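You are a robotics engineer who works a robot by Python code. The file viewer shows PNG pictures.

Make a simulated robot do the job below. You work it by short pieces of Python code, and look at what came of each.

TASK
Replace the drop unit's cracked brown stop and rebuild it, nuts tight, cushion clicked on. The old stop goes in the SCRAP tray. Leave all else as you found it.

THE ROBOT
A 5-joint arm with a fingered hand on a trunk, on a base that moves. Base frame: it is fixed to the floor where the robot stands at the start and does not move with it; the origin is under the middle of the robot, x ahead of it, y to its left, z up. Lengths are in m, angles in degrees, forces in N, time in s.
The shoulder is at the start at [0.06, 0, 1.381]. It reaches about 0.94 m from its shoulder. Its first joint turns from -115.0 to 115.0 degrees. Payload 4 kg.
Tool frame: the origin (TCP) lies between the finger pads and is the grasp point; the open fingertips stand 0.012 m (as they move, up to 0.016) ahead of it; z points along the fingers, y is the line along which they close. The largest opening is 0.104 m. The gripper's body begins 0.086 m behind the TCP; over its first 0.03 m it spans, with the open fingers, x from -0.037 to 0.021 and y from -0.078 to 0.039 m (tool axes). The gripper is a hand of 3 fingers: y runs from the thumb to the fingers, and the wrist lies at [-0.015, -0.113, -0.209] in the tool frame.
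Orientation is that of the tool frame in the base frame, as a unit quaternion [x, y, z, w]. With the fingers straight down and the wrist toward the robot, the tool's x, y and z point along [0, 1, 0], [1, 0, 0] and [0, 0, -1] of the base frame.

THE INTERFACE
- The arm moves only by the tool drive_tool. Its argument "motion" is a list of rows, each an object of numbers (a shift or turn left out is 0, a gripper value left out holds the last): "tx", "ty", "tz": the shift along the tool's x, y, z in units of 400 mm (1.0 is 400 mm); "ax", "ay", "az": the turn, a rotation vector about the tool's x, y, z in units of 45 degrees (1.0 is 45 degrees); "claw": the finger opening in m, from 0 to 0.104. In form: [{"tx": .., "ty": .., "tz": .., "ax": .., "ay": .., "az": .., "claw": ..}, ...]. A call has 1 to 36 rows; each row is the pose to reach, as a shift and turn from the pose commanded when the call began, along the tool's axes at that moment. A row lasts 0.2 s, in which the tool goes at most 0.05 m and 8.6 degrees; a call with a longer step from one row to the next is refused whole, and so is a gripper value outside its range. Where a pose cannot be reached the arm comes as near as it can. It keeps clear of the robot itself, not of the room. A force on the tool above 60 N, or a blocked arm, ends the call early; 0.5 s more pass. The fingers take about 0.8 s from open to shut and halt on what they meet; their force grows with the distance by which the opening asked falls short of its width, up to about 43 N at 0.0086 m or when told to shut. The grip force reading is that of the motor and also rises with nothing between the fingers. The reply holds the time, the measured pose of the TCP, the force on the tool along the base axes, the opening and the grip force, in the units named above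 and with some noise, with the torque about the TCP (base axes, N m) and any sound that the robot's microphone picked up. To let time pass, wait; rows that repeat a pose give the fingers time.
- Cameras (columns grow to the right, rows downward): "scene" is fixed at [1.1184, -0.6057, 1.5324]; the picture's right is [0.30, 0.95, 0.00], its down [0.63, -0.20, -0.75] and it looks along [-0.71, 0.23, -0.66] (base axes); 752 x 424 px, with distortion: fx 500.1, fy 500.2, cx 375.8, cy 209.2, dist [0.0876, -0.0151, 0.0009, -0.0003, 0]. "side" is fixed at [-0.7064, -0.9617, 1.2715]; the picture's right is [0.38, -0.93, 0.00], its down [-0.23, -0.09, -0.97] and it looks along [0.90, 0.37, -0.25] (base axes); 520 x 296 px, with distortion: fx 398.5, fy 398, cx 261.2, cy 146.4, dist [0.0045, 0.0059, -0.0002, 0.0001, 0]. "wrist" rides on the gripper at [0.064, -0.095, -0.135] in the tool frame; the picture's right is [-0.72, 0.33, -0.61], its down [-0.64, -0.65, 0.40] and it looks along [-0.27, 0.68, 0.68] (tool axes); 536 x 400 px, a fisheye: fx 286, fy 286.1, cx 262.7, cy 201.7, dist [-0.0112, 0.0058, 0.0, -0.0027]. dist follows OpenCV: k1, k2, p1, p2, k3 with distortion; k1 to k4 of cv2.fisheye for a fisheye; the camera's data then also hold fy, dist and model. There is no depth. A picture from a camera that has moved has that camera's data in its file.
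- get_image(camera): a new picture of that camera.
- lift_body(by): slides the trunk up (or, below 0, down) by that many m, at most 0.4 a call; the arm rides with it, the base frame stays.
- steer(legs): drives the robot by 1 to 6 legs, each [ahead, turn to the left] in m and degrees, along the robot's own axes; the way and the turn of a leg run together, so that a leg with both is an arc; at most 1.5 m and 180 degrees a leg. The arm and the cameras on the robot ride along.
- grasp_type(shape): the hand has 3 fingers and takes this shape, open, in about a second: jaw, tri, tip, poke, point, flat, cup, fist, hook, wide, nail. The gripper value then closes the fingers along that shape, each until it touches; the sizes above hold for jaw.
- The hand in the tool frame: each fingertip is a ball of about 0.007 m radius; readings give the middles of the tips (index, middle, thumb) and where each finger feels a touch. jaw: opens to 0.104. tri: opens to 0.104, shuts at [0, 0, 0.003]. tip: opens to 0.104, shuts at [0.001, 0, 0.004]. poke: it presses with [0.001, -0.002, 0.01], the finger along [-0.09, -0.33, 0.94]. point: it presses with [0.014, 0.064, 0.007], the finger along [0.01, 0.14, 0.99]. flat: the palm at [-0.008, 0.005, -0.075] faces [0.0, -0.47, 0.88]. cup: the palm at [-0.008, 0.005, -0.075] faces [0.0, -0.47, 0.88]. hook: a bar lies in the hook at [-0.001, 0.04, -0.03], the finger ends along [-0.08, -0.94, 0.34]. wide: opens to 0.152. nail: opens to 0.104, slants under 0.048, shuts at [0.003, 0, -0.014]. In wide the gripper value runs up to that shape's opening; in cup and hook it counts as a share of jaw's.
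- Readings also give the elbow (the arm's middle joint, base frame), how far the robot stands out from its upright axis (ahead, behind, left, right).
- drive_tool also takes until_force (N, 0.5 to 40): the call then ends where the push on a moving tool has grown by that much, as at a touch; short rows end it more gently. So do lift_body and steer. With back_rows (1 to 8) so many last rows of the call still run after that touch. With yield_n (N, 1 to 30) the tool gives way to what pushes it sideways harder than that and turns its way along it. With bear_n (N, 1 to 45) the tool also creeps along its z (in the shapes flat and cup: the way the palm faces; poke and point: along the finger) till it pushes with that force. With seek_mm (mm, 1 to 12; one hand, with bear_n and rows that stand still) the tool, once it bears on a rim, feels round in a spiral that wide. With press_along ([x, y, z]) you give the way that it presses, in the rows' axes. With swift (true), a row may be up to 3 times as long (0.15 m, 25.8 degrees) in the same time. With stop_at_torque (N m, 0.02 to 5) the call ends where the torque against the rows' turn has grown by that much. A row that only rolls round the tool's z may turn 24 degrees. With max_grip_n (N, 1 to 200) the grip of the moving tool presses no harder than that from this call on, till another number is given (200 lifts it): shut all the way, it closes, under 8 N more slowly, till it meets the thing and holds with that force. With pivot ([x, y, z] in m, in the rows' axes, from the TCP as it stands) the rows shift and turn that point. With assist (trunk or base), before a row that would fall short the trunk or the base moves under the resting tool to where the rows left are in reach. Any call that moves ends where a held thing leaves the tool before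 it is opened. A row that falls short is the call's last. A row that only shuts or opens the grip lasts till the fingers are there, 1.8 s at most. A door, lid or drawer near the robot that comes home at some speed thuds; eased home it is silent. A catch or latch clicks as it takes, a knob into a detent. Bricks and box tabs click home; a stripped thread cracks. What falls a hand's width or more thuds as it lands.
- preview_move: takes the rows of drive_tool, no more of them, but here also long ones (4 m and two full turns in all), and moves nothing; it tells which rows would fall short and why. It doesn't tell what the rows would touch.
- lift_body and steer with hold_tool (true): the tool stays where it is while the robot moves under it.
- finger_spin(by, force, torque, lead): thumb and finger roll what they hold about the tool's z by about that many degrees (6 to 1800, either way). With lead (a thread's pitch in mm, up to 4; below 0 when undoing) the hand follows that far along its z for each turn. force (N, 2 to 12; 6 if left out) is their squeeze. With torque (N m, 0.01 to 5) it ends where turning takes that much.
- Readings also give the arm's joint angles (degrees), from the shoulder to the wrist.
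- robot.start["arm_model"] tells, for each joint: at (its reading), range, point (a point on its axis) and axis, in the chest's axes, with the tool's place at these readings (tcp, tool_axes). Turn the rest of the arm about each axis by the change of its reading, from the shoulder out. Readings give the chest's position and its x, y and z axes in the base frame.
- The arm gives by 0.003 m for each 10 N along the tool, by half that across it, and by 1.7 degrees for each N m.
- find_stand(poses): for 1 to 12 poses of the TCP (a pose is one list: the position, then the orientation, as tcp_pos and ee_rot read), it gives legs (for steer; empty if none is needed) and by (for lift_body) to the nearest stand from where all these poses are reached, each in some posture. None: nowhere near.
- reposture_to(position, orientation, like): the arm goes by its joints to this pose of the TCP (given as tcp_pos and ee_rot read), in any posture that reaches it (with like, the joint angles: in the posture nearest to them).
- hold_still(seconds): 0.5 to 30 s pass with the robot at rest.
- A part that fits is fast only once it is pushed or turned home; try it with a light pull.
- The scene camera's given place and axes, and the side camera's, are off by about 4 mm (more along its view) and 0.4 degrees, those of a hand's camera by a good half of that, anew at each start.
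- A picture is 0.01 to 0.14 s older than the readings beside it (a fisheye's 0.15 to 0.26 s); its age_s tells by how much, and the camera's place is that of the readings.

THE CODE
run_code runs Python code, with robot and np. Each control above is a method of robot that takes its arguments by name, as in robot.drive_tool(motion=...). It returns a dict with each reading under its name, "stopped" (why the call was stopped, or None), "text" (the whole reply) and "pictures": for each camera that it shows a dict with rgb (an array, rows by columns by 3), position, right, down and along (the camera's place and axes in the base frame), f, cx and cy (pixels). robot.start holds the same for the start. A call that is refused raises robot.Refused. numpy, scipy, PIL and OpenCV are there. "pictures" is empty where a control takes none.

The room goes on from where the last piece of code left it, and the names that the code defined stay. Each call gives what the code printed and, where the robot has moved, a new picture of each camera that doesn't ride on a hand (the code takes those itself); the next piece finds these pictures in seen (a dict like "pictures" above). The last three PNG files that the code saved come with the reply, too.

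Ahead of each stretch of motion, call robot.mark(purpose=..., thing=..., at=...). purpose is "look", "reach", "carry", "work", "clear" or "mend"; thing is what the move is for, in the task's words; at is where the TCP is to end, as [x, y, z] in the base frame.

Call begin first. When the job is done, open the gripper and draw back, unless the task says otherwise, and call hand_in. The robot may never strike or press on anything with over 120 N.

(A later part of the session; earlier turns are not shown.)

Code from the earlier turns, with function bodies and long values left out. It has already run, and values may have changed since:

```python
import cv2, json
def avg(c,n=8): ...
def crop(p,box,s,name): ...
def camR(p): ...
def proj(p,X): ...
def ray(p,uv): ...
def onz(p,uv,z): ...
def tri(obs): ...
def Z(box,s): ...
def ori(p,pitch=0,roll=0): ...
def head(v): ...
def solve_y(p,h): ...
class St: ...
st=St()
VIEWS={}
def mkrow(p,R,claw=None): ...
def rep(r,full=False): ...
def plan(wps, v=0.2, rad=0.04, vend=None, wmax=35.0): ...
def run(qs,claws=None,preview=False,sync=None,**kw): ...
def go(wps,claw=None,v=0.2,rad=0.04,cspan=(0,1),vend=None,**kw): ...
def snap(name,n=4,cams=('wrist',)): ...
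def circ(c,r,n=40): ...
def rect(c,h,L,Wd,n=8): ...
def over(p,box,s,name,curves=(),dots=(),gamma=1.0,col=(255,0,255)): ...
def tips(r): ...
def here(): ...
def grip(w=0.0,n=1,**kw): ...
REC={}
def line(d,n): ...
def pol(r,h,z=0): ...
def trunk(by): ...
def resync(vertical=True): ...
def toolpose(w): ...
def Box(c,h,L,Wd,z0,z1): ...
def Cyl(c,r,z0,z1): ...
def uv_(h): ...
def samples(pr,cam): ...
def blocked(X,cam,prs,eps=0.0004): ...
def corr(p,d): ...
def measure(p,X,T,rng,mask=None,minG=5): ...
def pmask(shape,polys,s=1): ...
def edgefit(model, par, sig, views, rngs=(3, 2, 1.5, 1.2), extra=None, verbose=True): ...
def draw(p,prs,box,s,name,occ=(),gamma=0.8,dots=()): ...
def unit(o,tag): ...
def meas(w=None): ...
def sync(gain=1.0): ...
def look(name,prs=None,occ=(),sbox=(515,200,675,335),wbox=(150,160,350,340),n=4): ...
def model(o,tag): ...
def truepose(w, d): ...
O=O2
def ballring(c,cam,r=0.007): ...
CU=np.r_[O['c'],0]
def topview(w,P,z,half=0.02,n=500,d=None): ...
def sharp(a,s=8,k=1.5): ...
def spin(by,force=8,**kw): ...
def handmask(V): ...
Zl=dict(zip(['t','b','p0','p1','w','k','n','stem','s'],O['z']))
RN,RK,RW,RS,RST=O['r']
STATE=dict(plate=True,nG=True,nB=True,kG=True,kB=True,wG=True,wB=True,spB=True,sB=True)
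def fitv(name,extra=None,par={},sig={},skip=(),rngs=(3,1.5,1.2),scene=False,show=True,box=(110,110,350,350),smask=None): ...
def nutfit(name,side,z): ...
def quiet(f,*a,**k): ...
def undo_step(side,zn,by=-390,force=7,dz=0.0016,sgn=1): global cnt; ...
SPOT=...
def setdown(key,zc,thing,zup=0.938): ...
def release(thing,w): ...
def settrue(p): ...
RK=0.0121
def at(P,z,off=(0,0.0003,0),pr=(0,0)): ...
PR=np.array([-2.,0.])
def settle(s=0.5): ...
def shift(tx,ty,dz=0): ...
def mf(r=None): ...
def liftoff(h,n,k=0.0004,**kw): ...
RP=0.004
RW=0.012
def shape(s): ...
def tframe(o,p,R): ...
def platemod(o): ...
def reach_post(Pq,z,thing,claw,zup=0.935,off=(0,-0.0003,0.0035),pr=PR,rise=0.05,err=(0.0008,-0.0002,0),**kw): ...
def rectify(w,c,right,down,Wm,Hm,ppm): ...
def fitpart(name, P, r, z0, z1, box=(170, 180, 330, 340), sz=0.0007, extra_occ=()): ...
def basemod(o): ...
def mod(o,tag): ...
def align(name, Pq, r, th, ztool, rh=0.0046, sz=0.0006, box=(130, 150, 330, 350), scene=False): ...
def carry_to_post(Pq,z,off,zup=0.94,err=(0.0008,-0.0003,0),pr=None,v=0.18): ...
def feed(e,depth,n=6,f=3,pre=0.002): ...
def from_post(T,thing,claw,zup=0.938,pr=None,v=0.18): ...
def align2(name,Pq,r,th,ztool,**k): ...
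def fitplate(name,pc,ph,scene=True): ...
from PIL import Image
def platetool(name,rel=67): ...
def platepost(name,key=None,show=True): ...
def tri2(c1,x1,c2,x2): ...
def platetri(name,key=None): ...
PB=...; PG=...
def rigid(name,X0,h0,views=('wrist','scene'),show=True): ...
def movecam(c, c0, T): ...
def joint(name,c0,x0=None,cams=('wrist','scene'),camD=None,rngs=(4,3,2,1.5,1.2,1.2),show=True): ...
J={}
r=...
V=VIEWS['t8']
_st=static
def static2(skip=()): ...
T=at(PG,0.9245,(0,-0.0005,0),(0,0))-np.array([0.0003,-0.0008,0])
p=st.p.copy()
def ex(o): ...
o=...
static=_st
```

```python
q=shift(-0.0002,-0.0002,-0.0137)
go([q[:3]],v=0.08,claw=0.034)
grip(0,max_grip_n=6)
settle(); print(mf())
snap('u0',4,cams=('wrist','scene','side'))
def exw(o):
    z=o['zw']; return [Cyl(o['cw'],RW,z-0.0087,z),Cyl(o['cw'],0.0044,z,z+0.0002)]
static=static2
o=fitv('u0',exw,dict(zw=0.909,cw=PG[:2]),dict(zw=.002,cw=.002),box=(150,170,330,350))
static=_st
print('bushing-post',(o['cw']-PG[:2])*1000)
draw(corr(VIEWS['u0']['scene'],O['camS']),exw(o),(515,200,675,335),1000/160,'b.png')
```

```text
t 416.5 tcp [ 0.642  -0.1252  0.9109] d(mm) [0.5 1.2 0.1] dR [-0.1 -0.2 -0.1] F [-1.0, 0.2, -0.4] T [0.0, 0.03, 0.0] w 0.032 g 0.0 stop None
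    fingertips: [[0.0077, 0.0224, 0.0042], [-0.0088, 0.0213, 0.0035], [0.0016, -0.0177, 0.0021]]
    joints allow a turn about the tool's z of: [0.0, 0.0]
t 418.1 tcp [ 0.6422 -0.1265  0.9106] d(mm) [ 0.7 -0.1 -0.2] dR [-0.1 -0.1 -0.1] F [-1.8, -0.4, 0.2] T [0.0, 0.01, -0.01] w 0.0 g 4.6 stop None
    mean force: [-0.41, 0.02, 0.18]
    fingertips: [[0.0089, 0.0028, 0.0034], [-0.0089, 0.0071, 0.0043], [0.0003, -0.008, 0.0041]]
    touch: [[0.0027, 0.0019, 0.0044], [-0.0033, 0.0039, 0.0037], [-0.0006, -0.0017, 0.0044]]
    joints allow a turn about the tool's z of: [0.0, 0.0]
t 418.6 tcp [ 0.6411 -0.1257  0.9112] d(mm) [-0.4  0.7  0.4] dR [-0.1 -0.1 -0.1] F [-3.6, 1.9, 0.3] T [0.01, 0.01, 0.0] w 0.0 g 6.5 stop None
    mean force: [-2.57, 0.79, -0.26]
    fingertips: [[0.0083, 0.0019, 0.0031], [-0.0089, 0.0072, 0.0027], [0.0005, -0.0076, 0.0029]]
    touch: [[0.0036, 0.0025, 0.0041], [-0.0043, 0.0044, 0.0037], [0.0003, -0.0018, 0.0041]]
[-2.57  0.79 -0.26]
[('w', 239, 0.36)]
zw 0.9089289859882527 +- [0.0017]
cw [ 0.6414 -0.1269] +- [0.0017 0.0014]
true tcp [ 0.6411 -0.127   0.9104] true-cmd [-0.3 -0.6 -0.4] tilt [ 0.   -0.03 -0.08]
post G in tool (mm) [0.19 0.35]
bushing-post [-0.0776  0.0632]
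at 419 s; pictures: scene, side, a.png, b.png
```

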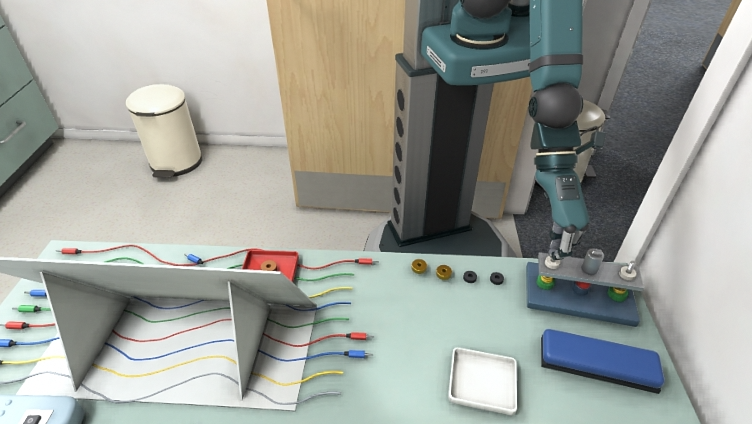

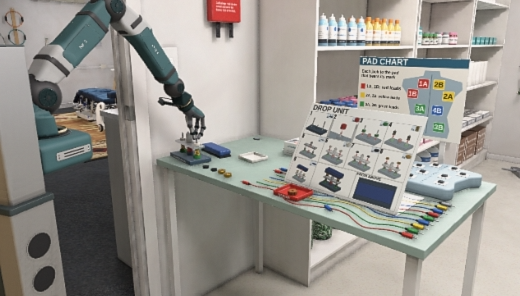

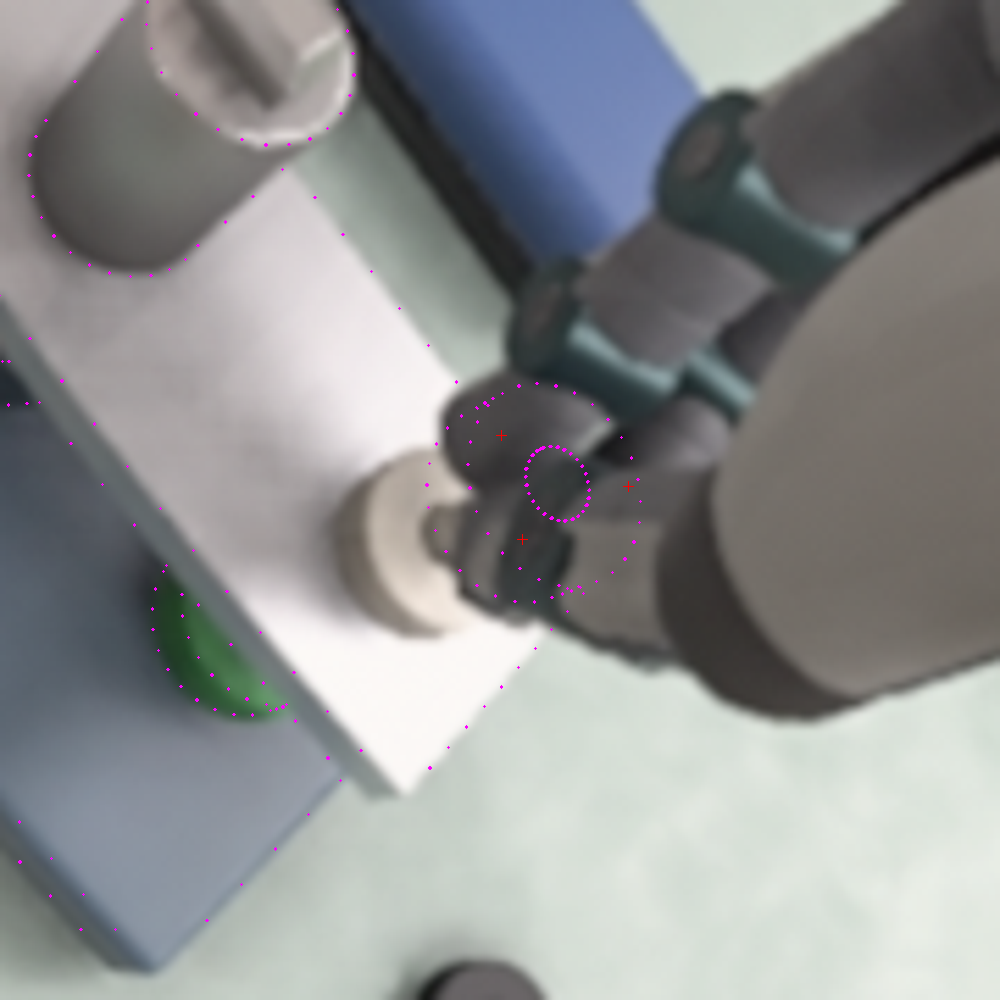

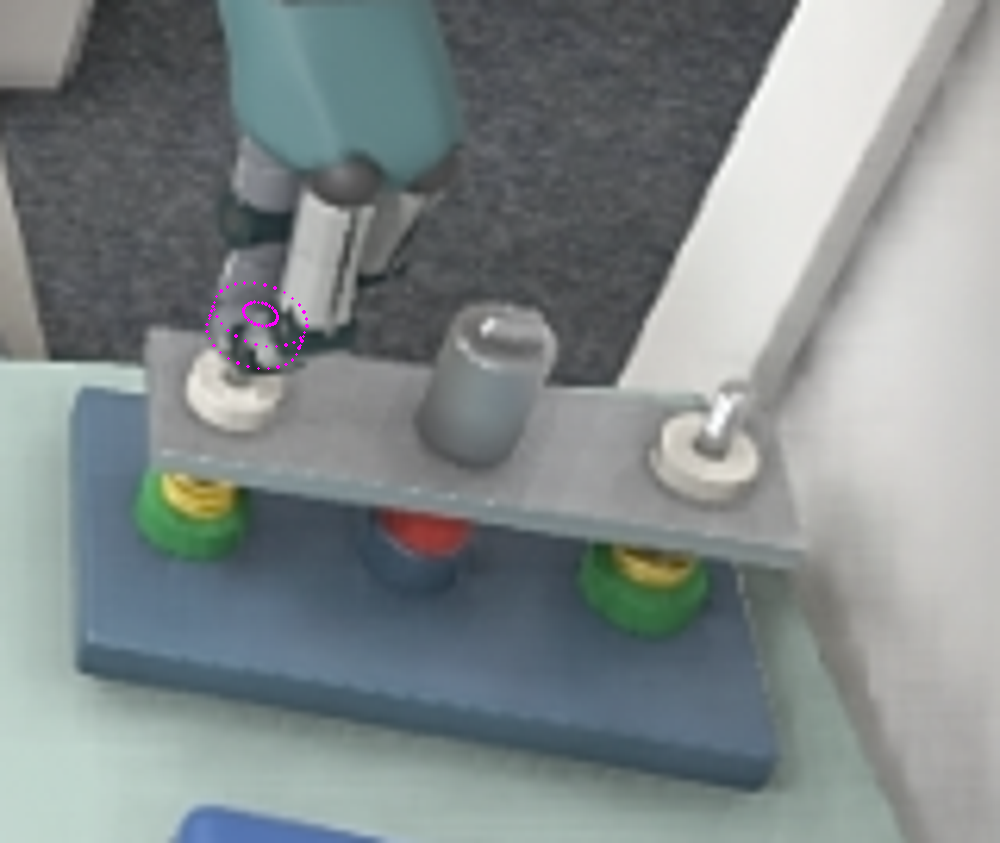

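```python
static=static2
o=fitv('u0',exw,dict(zw=0.8845,cw=PG[:2]),dict(zw=.003,cw=.0006),box=(150,170,330,350),scene=True)
static=_st
print('bushing-post',(o['cw']-PG[:2])*1000)
draw(corr(VIEWS['u0']['scene'],O['camS']),exw(o),(515,200,675,335),1000/160,'b.png')
print(SPOT, PR)
for k in('kG_table','kB_table','nG_table','nB_table'):
    if k in REC: print(k,REC[k][0],REC[k][1]['tcp_pos'],REC[k][1]['gripper_width'],REC[k][1]['fingertips'],REC[k][1].get('touch'))
print([(k,v['r']['shape'],v['r']['gripper_width'],np.round(v['r']['tcp_pos'],3).tolist()) for k,v in VIEWS.items() if k[0] in 'rg'])
```

```text
[('w', 297, 0.32), ('s', 439, 0.32)]
zw 0.8843072588028273 +- [0.0002]
cw [ 0.6417 -0.1277] +- [0.0001 0.0001]
true tcp [ 0.6413 -0.127   0.9102] true-cmd [-0.2 -0.6 -0.6] tilt [ 0.01 -0.03 -0.08]
post G in tool (mm) [0.12 0.23]
bushing-post [ 0.2029 -0.7438]
{'nG': array([ 0.5253, -0.3258,  0.    ]), 'nB': array([ 0.5519, -0.284 ,  0.    ]), 'kG': array([ 0.5748, -0.24  ,  0.    ]), 'kB': array([ 0.5937, -0.1943,  0.    ]), 'wG': array([ 0.6341, -0.2714,  0.    ]), 'wB': array([ 0.654 , -0.2245,  0.    ]), 'plate': array([ 0.6168, -0.3412,  0.    ]), 'spring': array([ 0.6567, -0.2172,  0.    ])} [-2.  0.]
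kG_table [ 0.5748 -0.24    0.8124 -2.      0.    ] [0.5749, -0.2414, 0.8124] 0.018 [[-0.0006, 0.0154, 0.0042], [-0.0083, -0.0028, -0.0579], [-0.0001, -0.0164, 0.0028]] [[0.0002, 0.011, 0.004], None, [-0.0005, -0.0133, 0.0038]]
kB_table [ 0.5937 -0.1943  0.8133 -2.      0.    ] [0.5934, -0.1959, 0.8133] 0.0191 [[0.0015, 0.0153, 0.0037], [-0.0076, -0.0031, -0.0589], [-0.0001, -0.0181, 0.0027]] [[0.0011, 0.0113, 0.0042], None, [0.0005, -0.0146, 0.005]]
nG_table [ 0.5253 -0.3258  0.8143  0.      0.    ] [0.5243, -0.3258, 0.8143] 0.0236 [[0.0, 0.0184, 0.0042], [-0.0088, -0.0017, -0.0591], [-0.0004, -0.0187, 0.0033]] [[-0.0012, 0.0146, 0.0037], None, [0.0007, -0.0127, 0.0025]]
nB_table [ 0.5519 -0.284   0.8156  0.      0.    ] [0.5539, -0.2841, 0.8156] 0.0254 [[0.0007, 0.0191, 0.0046], [-0.0085, -0.0029, -0.0595], [0.0014, -0.0177, 0.0025]] [[-0.0001, 0.0146, 0.0035], None, [0.0, -0.0125, 0.0029]]
[('g1', 'tip', 0.0249, [0.642, -0.129, 0.912]), ('g2', 'tip', 0.0233, [0.641, -0.127, 0.926]), ('g3', 'tip', 0.0266, [0.7, -0.023, 0.913]), ('g4', 'tip', 0.0134, [0.702, -0.023, 0.921]), ('g5', 'tip', 0.0251, [0.701, -0.024, 0.926]), ('r1', 'tip', 0.0386, [0.641, -0.127, 0.887]), ('r2', 'tip', 0.0122, [0.641, -0.128, 0.896]), ('r3', 'tip', 0.0184, [0.642, -0.128, 0.893]), ('r4', 'tip', 0.018, [0.642, -0.127, 0.921]), ('r5', 'tip', 0.0366, [0.702, -0.024, 0.892]), ('r6', 'tip', 0.0202, [0.703, -0.023, 0.923])]
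at 419 s; pictures: a.png, b.png
```

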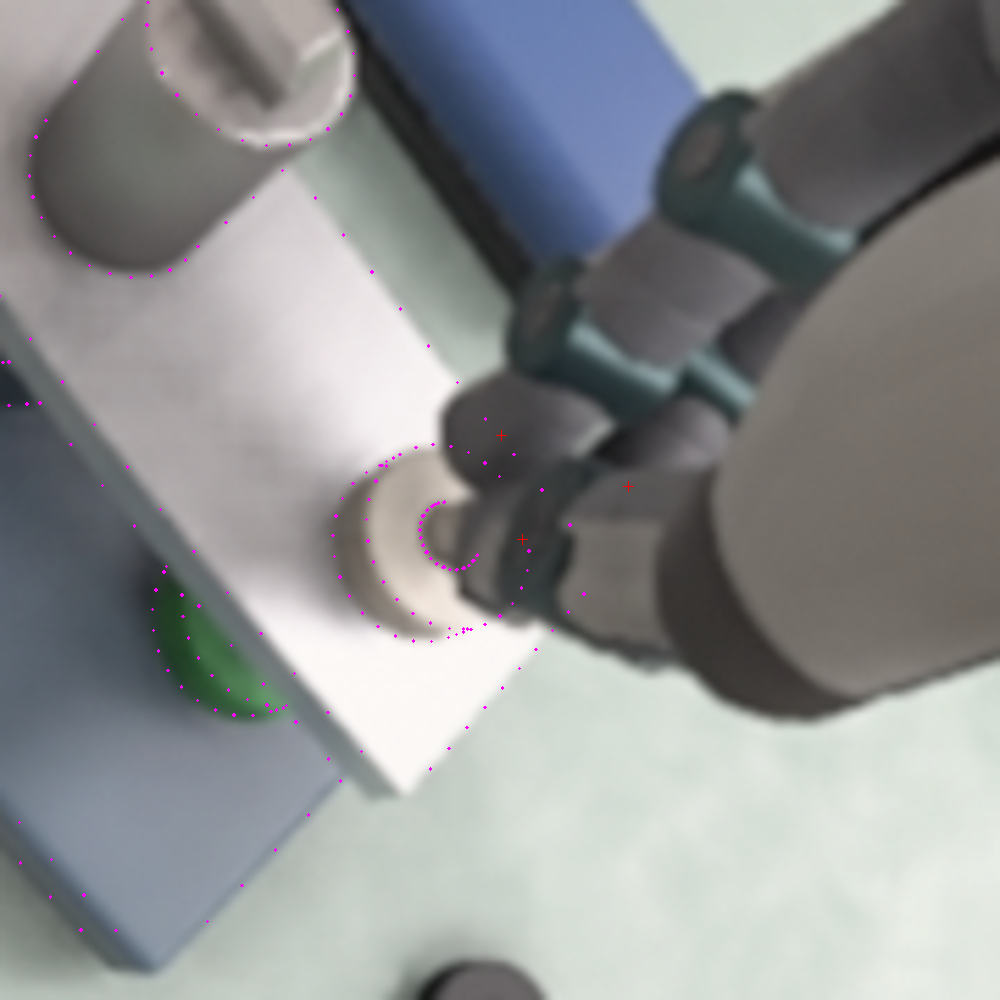

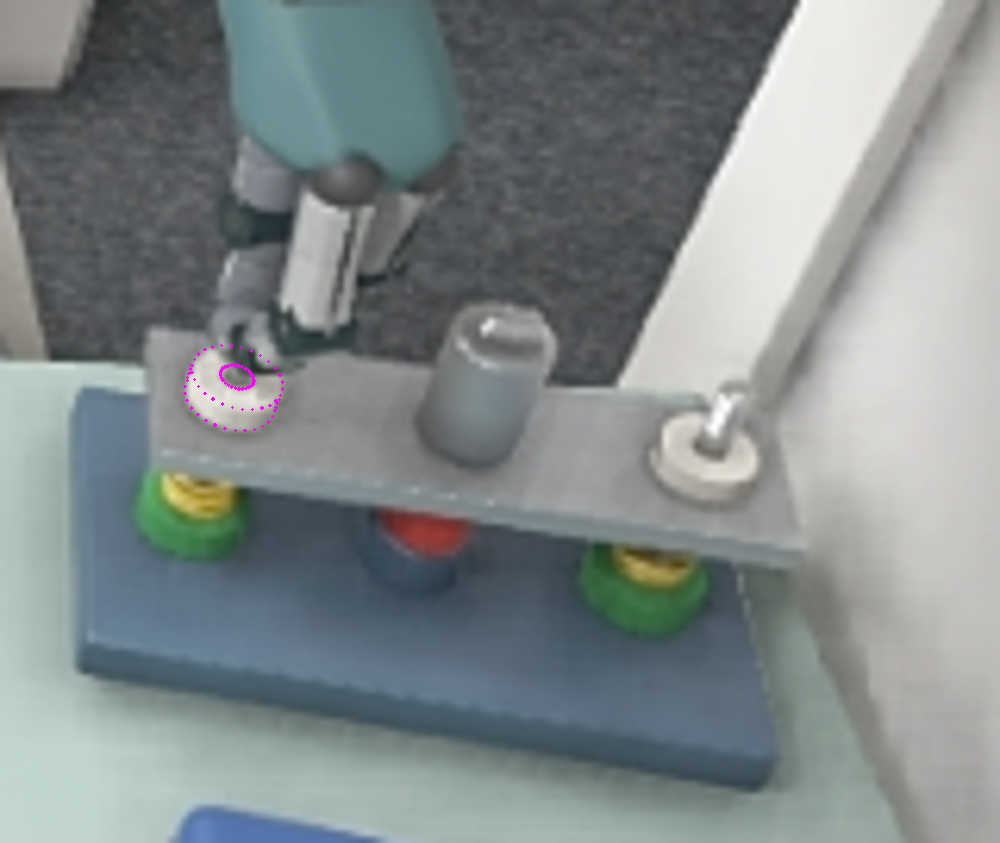

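```python
STATE['wG']=True
release('white bushing',0.03)
T=at(np.array([0.5742,-0.2408]),0.8125+0.014,(0,-0.0005,0.004),(-2,0))+np.array([0.0003,0.001,0.0005])
from_post(T,'black ring',0.038,zup=0.934,pr=np.array([-2.,0]))
settle()
snap('k0',4,cams=('wrist','scene','side'))
d,o=fitpart('k0',SPOT['kG'],RK,0.8026,0.8113)
draw(corr(VIEWS['k0']['scene'],O['camS']),[],(400,215,560,350),1000/160,'b.png')
```

```text
t 419.7 tcp [ 0.6422 -0.1265  0.9107] d(mm) [ 0.7 -0.1 -0.1] dR [-0.1 -0.2 -0.1] F [0.4, 0.0, 0.2] T [0.0, 0.02, -0.05] w 0.0298 g 0.1 stop None
    mean force: [-1.23, 0.53, -0.21]
    fingertips: [[0.0078, 0.0218, 0.0037], [-0.0093, 0.0216, 0.0043], [0.0004, -0.0238, 0.0032]]
    joints allow a turn about the tool's z of: [0.0, 0.0]
t 422.0 tcp [ 0.5755 -0.2397  0.8277] d(mm) [0.7 0.3 0.7] dR [ 0.1 -0.  -0.1] F [-0.7, 0.2, 0.5] T [-0.03, -0.02, 0.02] w 0.0365 g 0.0 stop None
    fingertips: [[0.0079, 0.0259, 0.004], [-0.0086, 0.0265, 0.0041], [0.0, -0.0263, 0.0024]]
    joints allow a turn about the tool's z of: [0.0, 0.0]
t 422.5 tcp [ 0.5755 -0.2397  0.8278] d(mm) [0.7 0.3 0.8] dR [ 0.1 -0.  -0.1] F [-0.3, -0.4, 0.8] T [-0.02, 0.01, 0.03] w 0.0365 g 0.0 stop None
    mean force: [0.12, 0.17, -0.01]
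    fingertips: [[0.0079, 0.0259, 0.004], [-0.0086, 0.0265, 0.0041], [0.0, -0.0263, 0.0024]]
[('w', 32, 0.3)]
c [ 0.5735 -0.2401] +- [0.0003 0.0004]
dz -0.00025011975224654883 +- [0.0006]
cam tcp [ 0.5753 -0.2398  0.8275] part in tool (mm) [-1.12 -1.47]
at 422 s; pictures: scene, side, a.png, b.png
```

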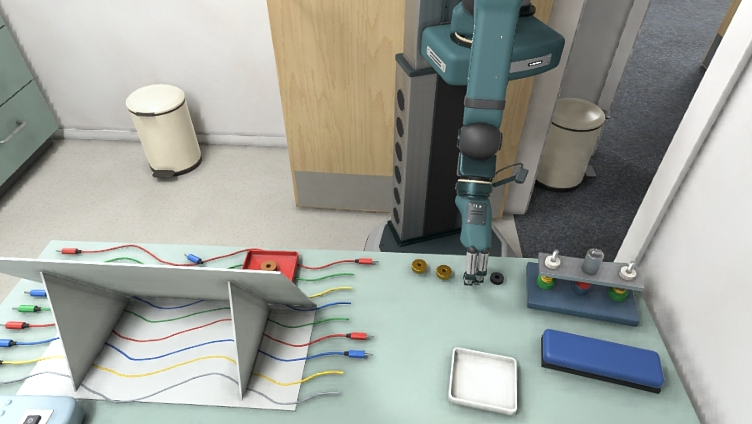

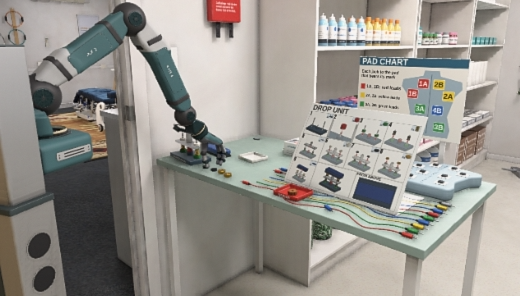

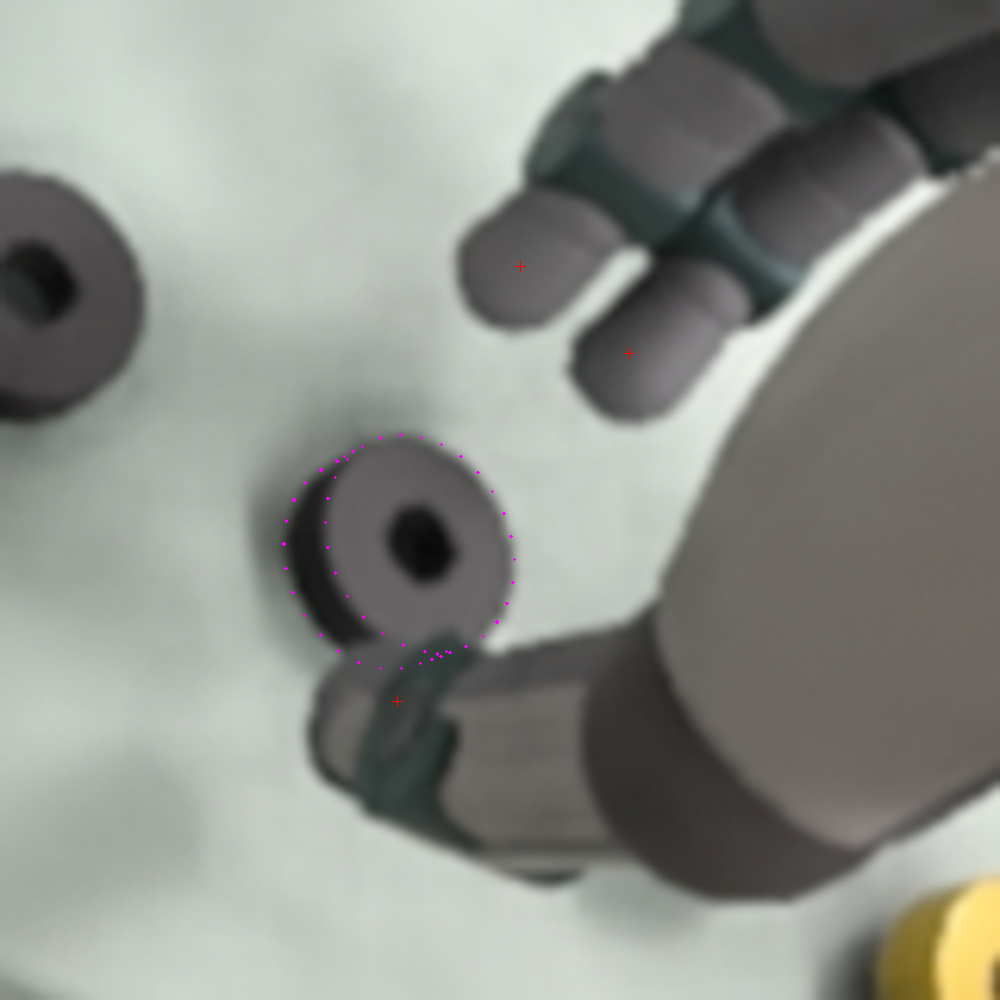

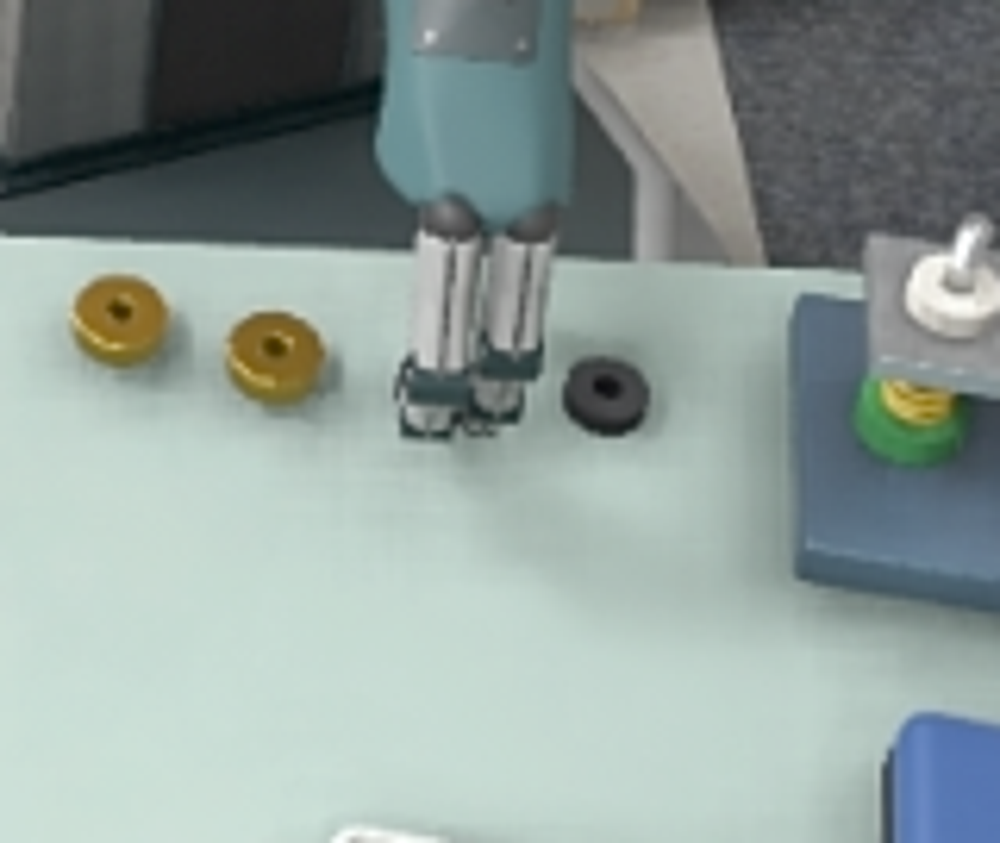

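```python
def pick(d,want,zc,w,fg,thing,dest,h=0.022):
    e=np.array(d[:2])-np.array(want); q=shift(e[0],e[1],zc+0.004-st.p[2])
    run([here()+(q-here())*f for f in(0.6,1)],[w,w])
    r=run(line([0,0,-0.007],4),until_force=1.5)
    grip(0,max_grip_n=fg); print('F',mf())
    robot.mark(purpose='carry',thing=thing,at=list(map(float,dest)))
    liftoff(h,3)
pick(d,(-0.0002,-0.0007),0.8125,0.034,6,'black ring',[PG[0],PG[1],0.8935])
look('k1',sbox=(400,215,560,350),wbox=(170,180,330,340))
```

```text
t 423.3 tcp [ 0.5742 -0.2408  0.8171] d(mm) [ 0.5 -0.4  0.6] dR [-0.   0.  -0.2] F [-0.7, -1.0, 0.1] T [-0.04, 0.01, 0.0] w 0.0332 g 0.0 stop None
    fingertips: [[0.0089, 0.0227, 0.0037], [-0.0091, 0.0229, 0.0033], [-0.0008, -0.0215, 0.002]]
    joints allow a turn about the tool's z of: [0.0, 0.0]
t 424.5 tcp [ 0.5736 -0.2399  0.8121] d(mm) [-0.1  0.5  2.6] dR [-0.   0.  -0.2] F [-0.2, 0.1, 1.4] T [0.01, -0.01, 0.01] w 0.0349 g 0.1 stop stopped in row 4: the force on the tool changed by as much as was asked; the commanded pose now lies on the row's line, as far along as the tool got
    fingertips: [[0.0075, 0.0239, 0.0048], [-0.009, 0.0243, 0.0038], [-0.0003, -0.0246, 0.003]]
    touch: [-, -, [0.0042, -0.0291, 0.0121]]
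    joints allow a turn about the tool's z of: [0.0, 0.0]
    stopped in row 4: the force on the tool changed by as much as was asked; the commanded pose now lies on the row's line, as far along as the tool got
t 426.0 tcp [ 0.574  -0.2415  0.8121] d(mm) [ 0.3 -1.1  0. ] dR [-0.   0.  -0.2] F [1.1, 0.4, 0.2] T [0.02, 0.02, 0.01] w 0.0187 g 6.2 stop None
    mean force: [-0.08, -0.21, 0.7]
    fingertips: [[0.008, 0.0142, 0.0043], [-0.0094, 0.0139, 0.004], [0.0002, -0.0177, 0.0023]]
    touch: [[0.0044, 0.0103, 0.0047], [-0.0044, 0.0102, 0.0057], [-0.0002, -0.013, 0.0041]]
    joints allow a turn about the tool's z of: [0.0, 0.0]
F [-0.08 -0.21  0.7 ]
t 427.1 tcp [ 0.5742 -0.2412  0.8339] d(mm) [ 0.5 -0.7 -0.2] dR [-0.1 -0.2 -0.1] F [0.4, -0.1, 0.5] T [-0.01, -0.03, 0.01] w 0.0154 g 6.0 stop None
    fingertips: [[0.0094, 0.0128, 0.0046], [-0.0091, 0.0127, 0.0041], [0.0002, -0.0177, 0.0023]]
    touch: [[0.0054, 0.0104, 0.0058], [-0.0048, 0.0098, 0.0062], [0.0012, -0.0132, 0.0067]]
    joints allow a turn about the tool's z of: [0.0, 0.0]
cam-derived tcp [ 0.5733 -0.2403  0.834 ]
at 427 s; pictures: scene, side, a.png, b.png
```

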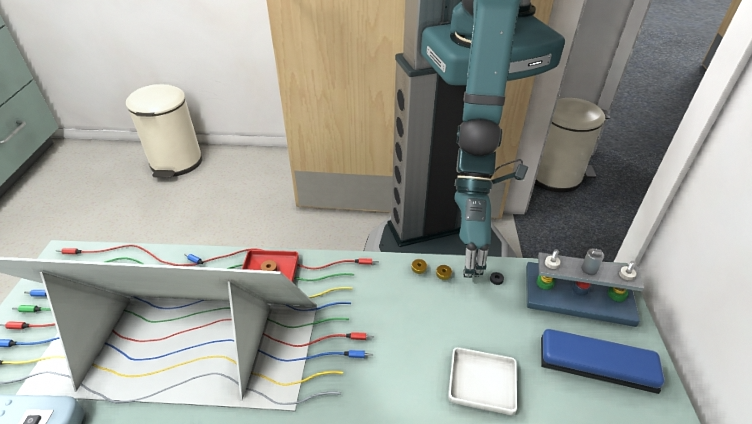

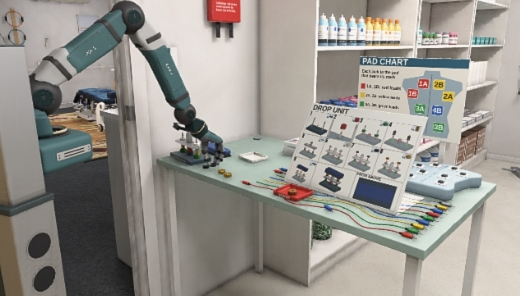

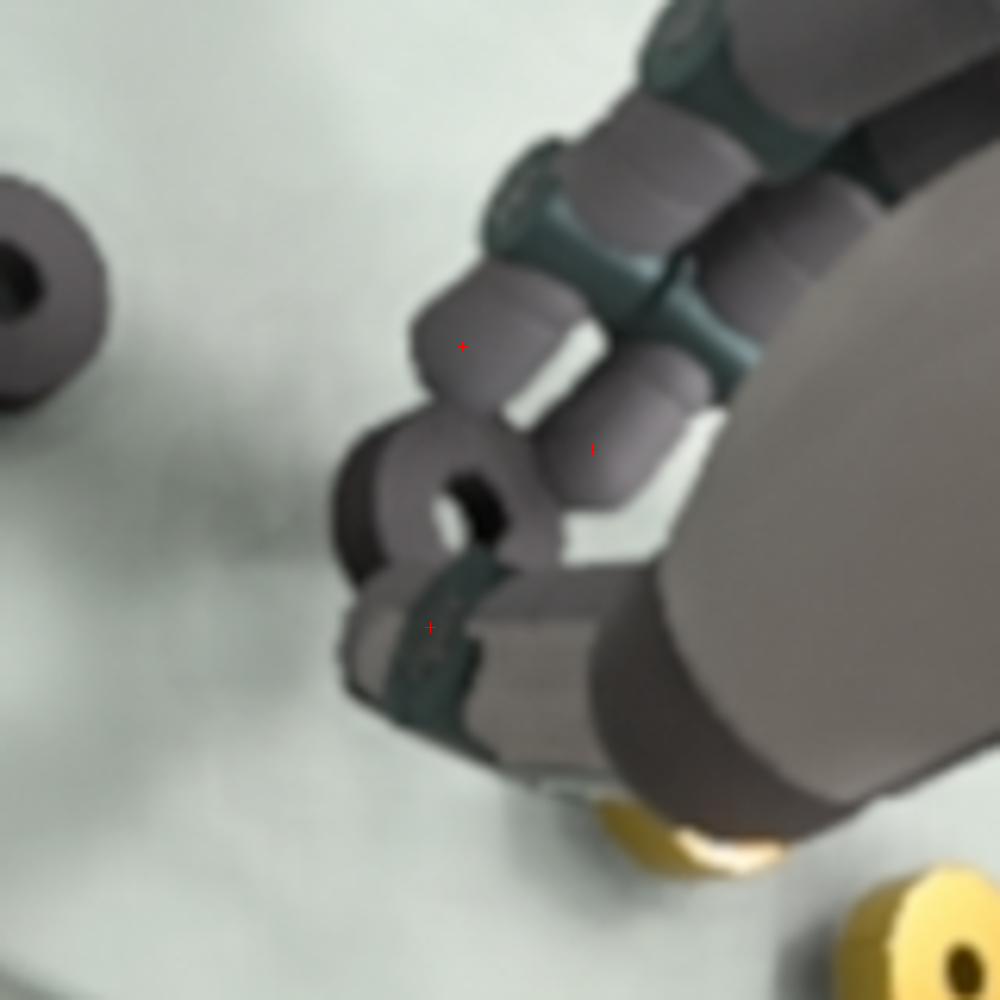

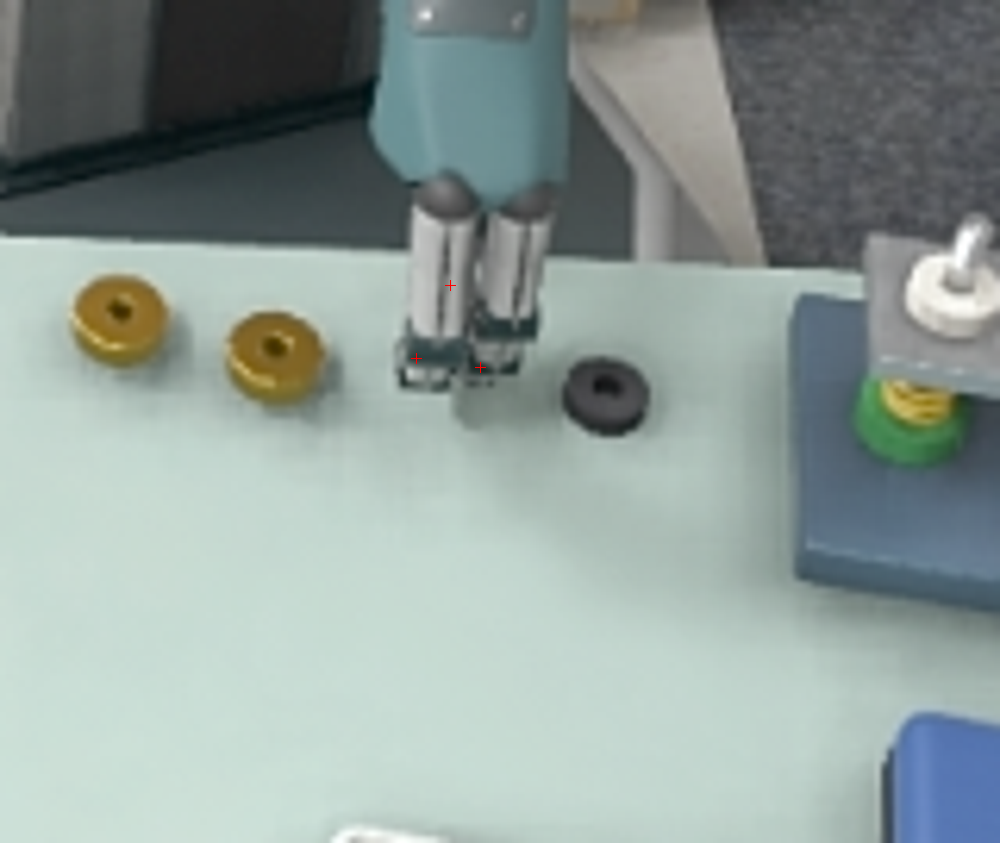

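```python
def inhand(name,r,th,zt=-0.003,box=(170,180,330,340),hole=0.0046):
    V=VIEWS[name]; w=V['wrist']; p,R=toolpose(w)
    def mod(o,t):
        z=p[2]+o['zt']; c=p+R.apply([o['ct'][0],o['ct'][1],-o['zt']]); return [Cyl(c,r,z-th,z),Cyl(c,hole,z,z+0.0002)],[]
    o=edgefit(mod,dict(ct=[0,-0.001],zt=zt,camW=O['camW']),dict(ct=.002,zt=.003),[(w,['camW'],handmask(V),'w')],rngs=(4,2,1.2),verbose=False)
    print(name,'ct',(o['ct']*1000).round(2),'zt',round(float(o['zt'])*1000,2)); draw(corr(w,O['camW']),mod(o,0)[0],box,1000/(box[2]-box[0]),'a.png'); return o
inhand('r4',RK,0.0087); inhand('r6',RK,0.0087); inhand('k1',RK,0.0087)
settle(1.0); snap('k2',4,cams=('wrist','scene','side')); o=inhand('k2',RK,0.0087)
ims=[cv2.resize(np.clip(VIEWS[k]['wrist']['rgb'],0,255).astype(np.uint8)[215:305,210:290],None,fx=7,fy=7,interpolation=cv2.INTER_CUBIC) for k in('r4','k1','k2')]
Image.fromarray(np.hstack(ims)).save('c.png')
```

```text
r4 ct [-0.82 -0.87] zt -2.21
r6 ct [-1.05 -0.11] zt -2.71
k1 ct [ 0.53 -2.93] zt -3.11
t 428.1 tcp [ 0.5744 -0.2412  0.8343] d(mm) [ 0.7 -0.7  0.2] dR [-0.1 -0.2 -0.1] F [-0.5, 0.3, -0.3] T [0.0, 0.01, 0.01] w 0.0154 g 6.1 stop None
    mean force: [0.14, -0.19, -0.16]
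    fingertips: [[0.0094, 0.0128, 0.0046], [-0.0091, 0.0127, 0.0041], [0.0002, -0.0177, 0.0023]]
    touch: [[0.005, 0.0099, 0.0056], [-0.005, 0.0106, 0.0063], [0.0006, -0.0128, 0.0061]]
k2 ct [-0.27 -2.92] zt -4.54
at 428 s; pictures: scene, side, a.png, c.png
```

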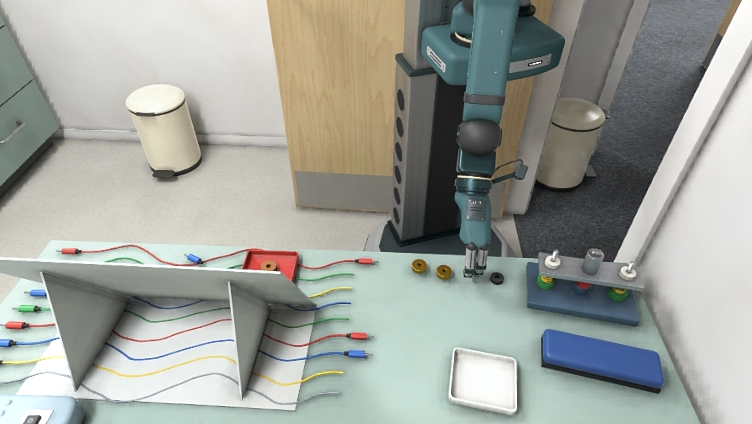

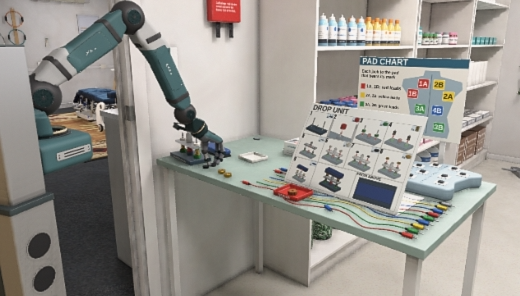

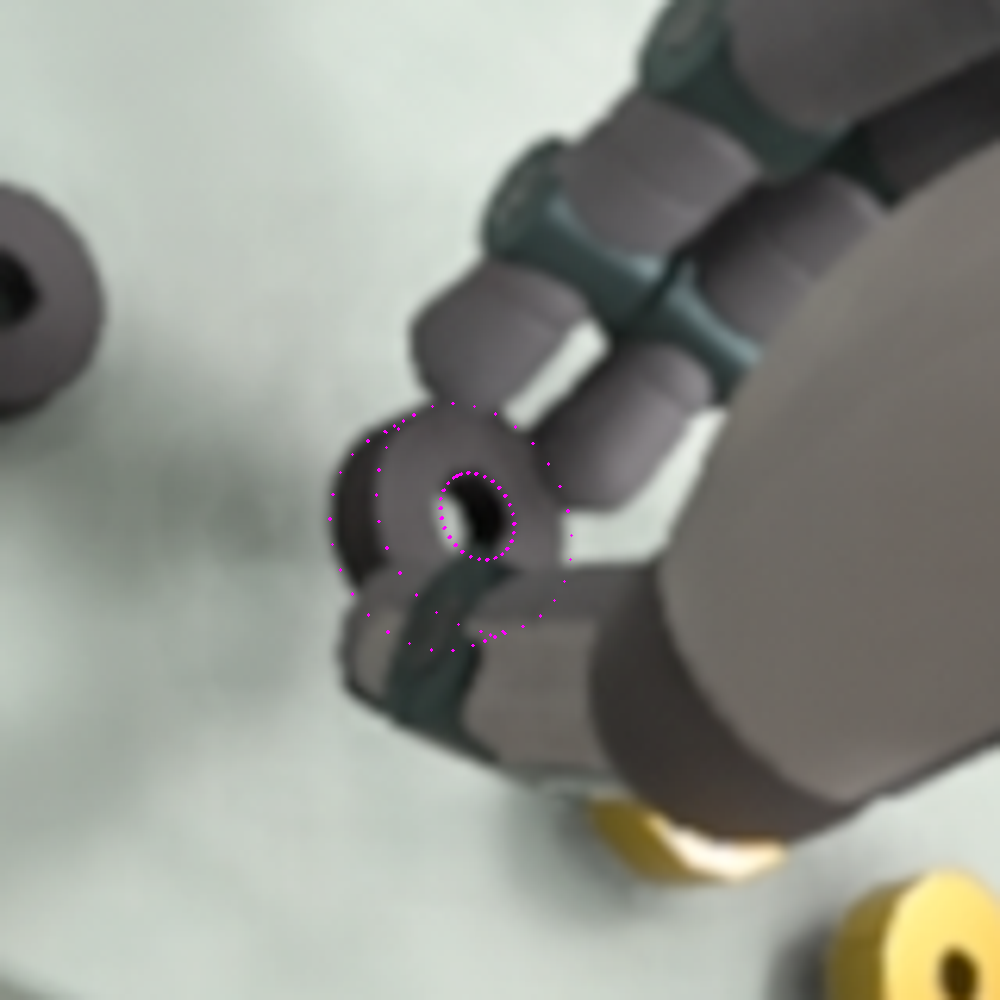

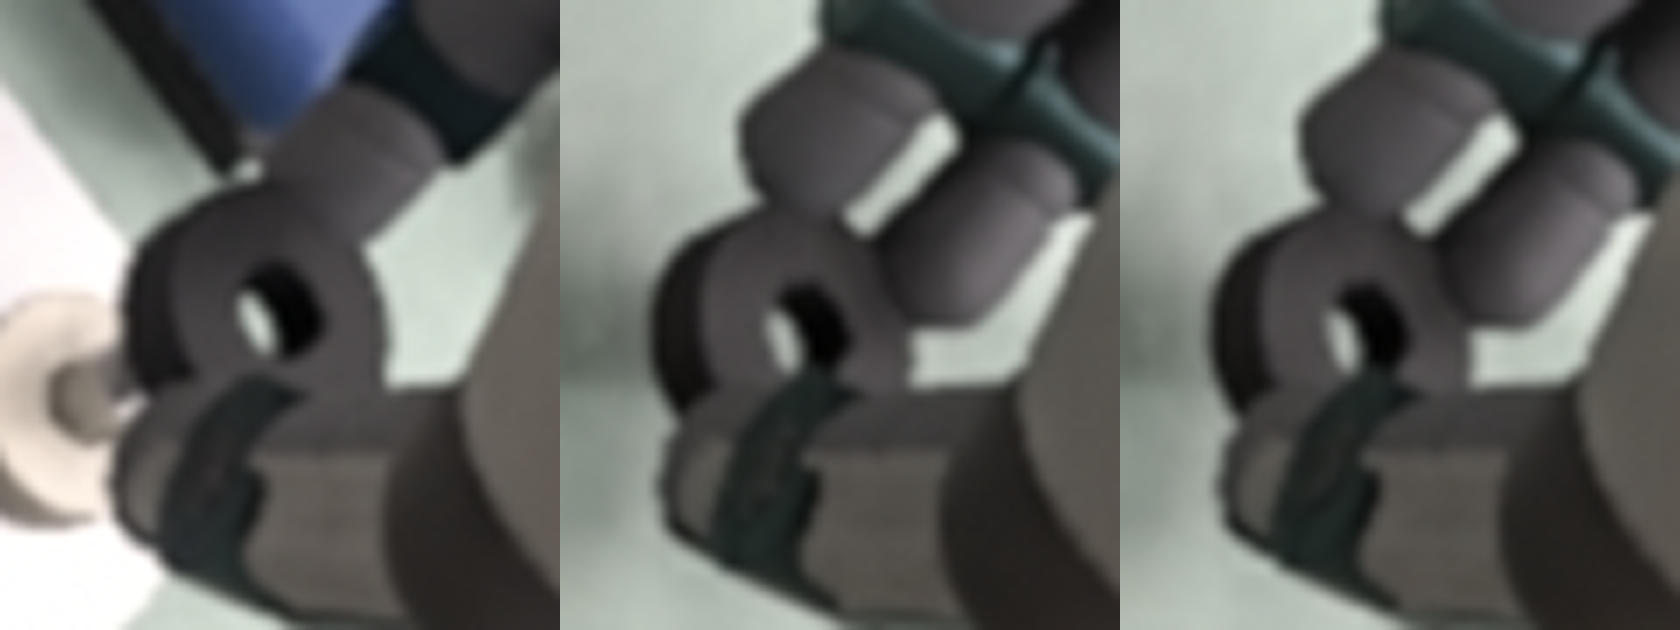

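```python
carry_to_post(PG,0.9245,(-0.0002,-0.0011,0.010),zup=0.938,err=(0.0007,-0.0002,0))
settle(); look('k3',sbox=(525,215,595,285),wbox=(170,180,330,340))
e,o=align('k3',PG,RK,0.0087,-0.0053,rh=0.0043,scene=False)
```

```text
t 429.9 tcp [ 0.6199 -0.1606  0.9346] d(mm) [-21.7 -33.9  10.1] dR [-0.1 -0.  -3.5] F [0.3, 0.1, -0.2] T [0.0, 0.0, 0.01] w 0.0026 g 0.0 stop stopped in row 7: the held thing left the tool; the commanded pose is now the measured one
    fingertips: [[0.0091, 0.0077, 0.0041], [-0.0089, 0.0064, 0.0046], [-0.0001, -0.0115, 0.0021]]
    joints allow a turn about the tool's z of: [0.0, 0.0]
    stopped in row 7: the held thing left the tool; the commanded pose is now the measured one
t 430.5 tcp [ 0.6198 -0.1611  0.9344] d(mm) [-21.8 -34.4  -0.2] dR [-0.1 -0.  -3.5] F [0.4, -0.4, 0.3] T [-0.01, -0.03, 0.03] w 0.0 g 6.0 stop None
    mean force: [0.04, 0.04, -0.05]
    fingertips: [[0.0086, 0.0019, 0.0044], [-0.0077, 0.002, 0.0042], [-0.0005, -0.0059, 0.0029]]
cam-derived tcp [ 0.6202 -0.1616  0.934 ]
[('w', 340, 0.36)]
ct [ 0.     -0.0005] +- [0.002 0.002]
zt -0.0053 +- [0.0006]
true tcp [ 0.6213 -0.1612  0.9343] true-cmd [-20.3 -34.5  -0.3] tilt [-0.14  0.12  0.15]
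part axis [ 0.621  -0.1612] move needed (mm) [20.55 34.22] part bottom 0.9203040002347939
at 430 s; pictures: scene, side, b.png, a.png
```

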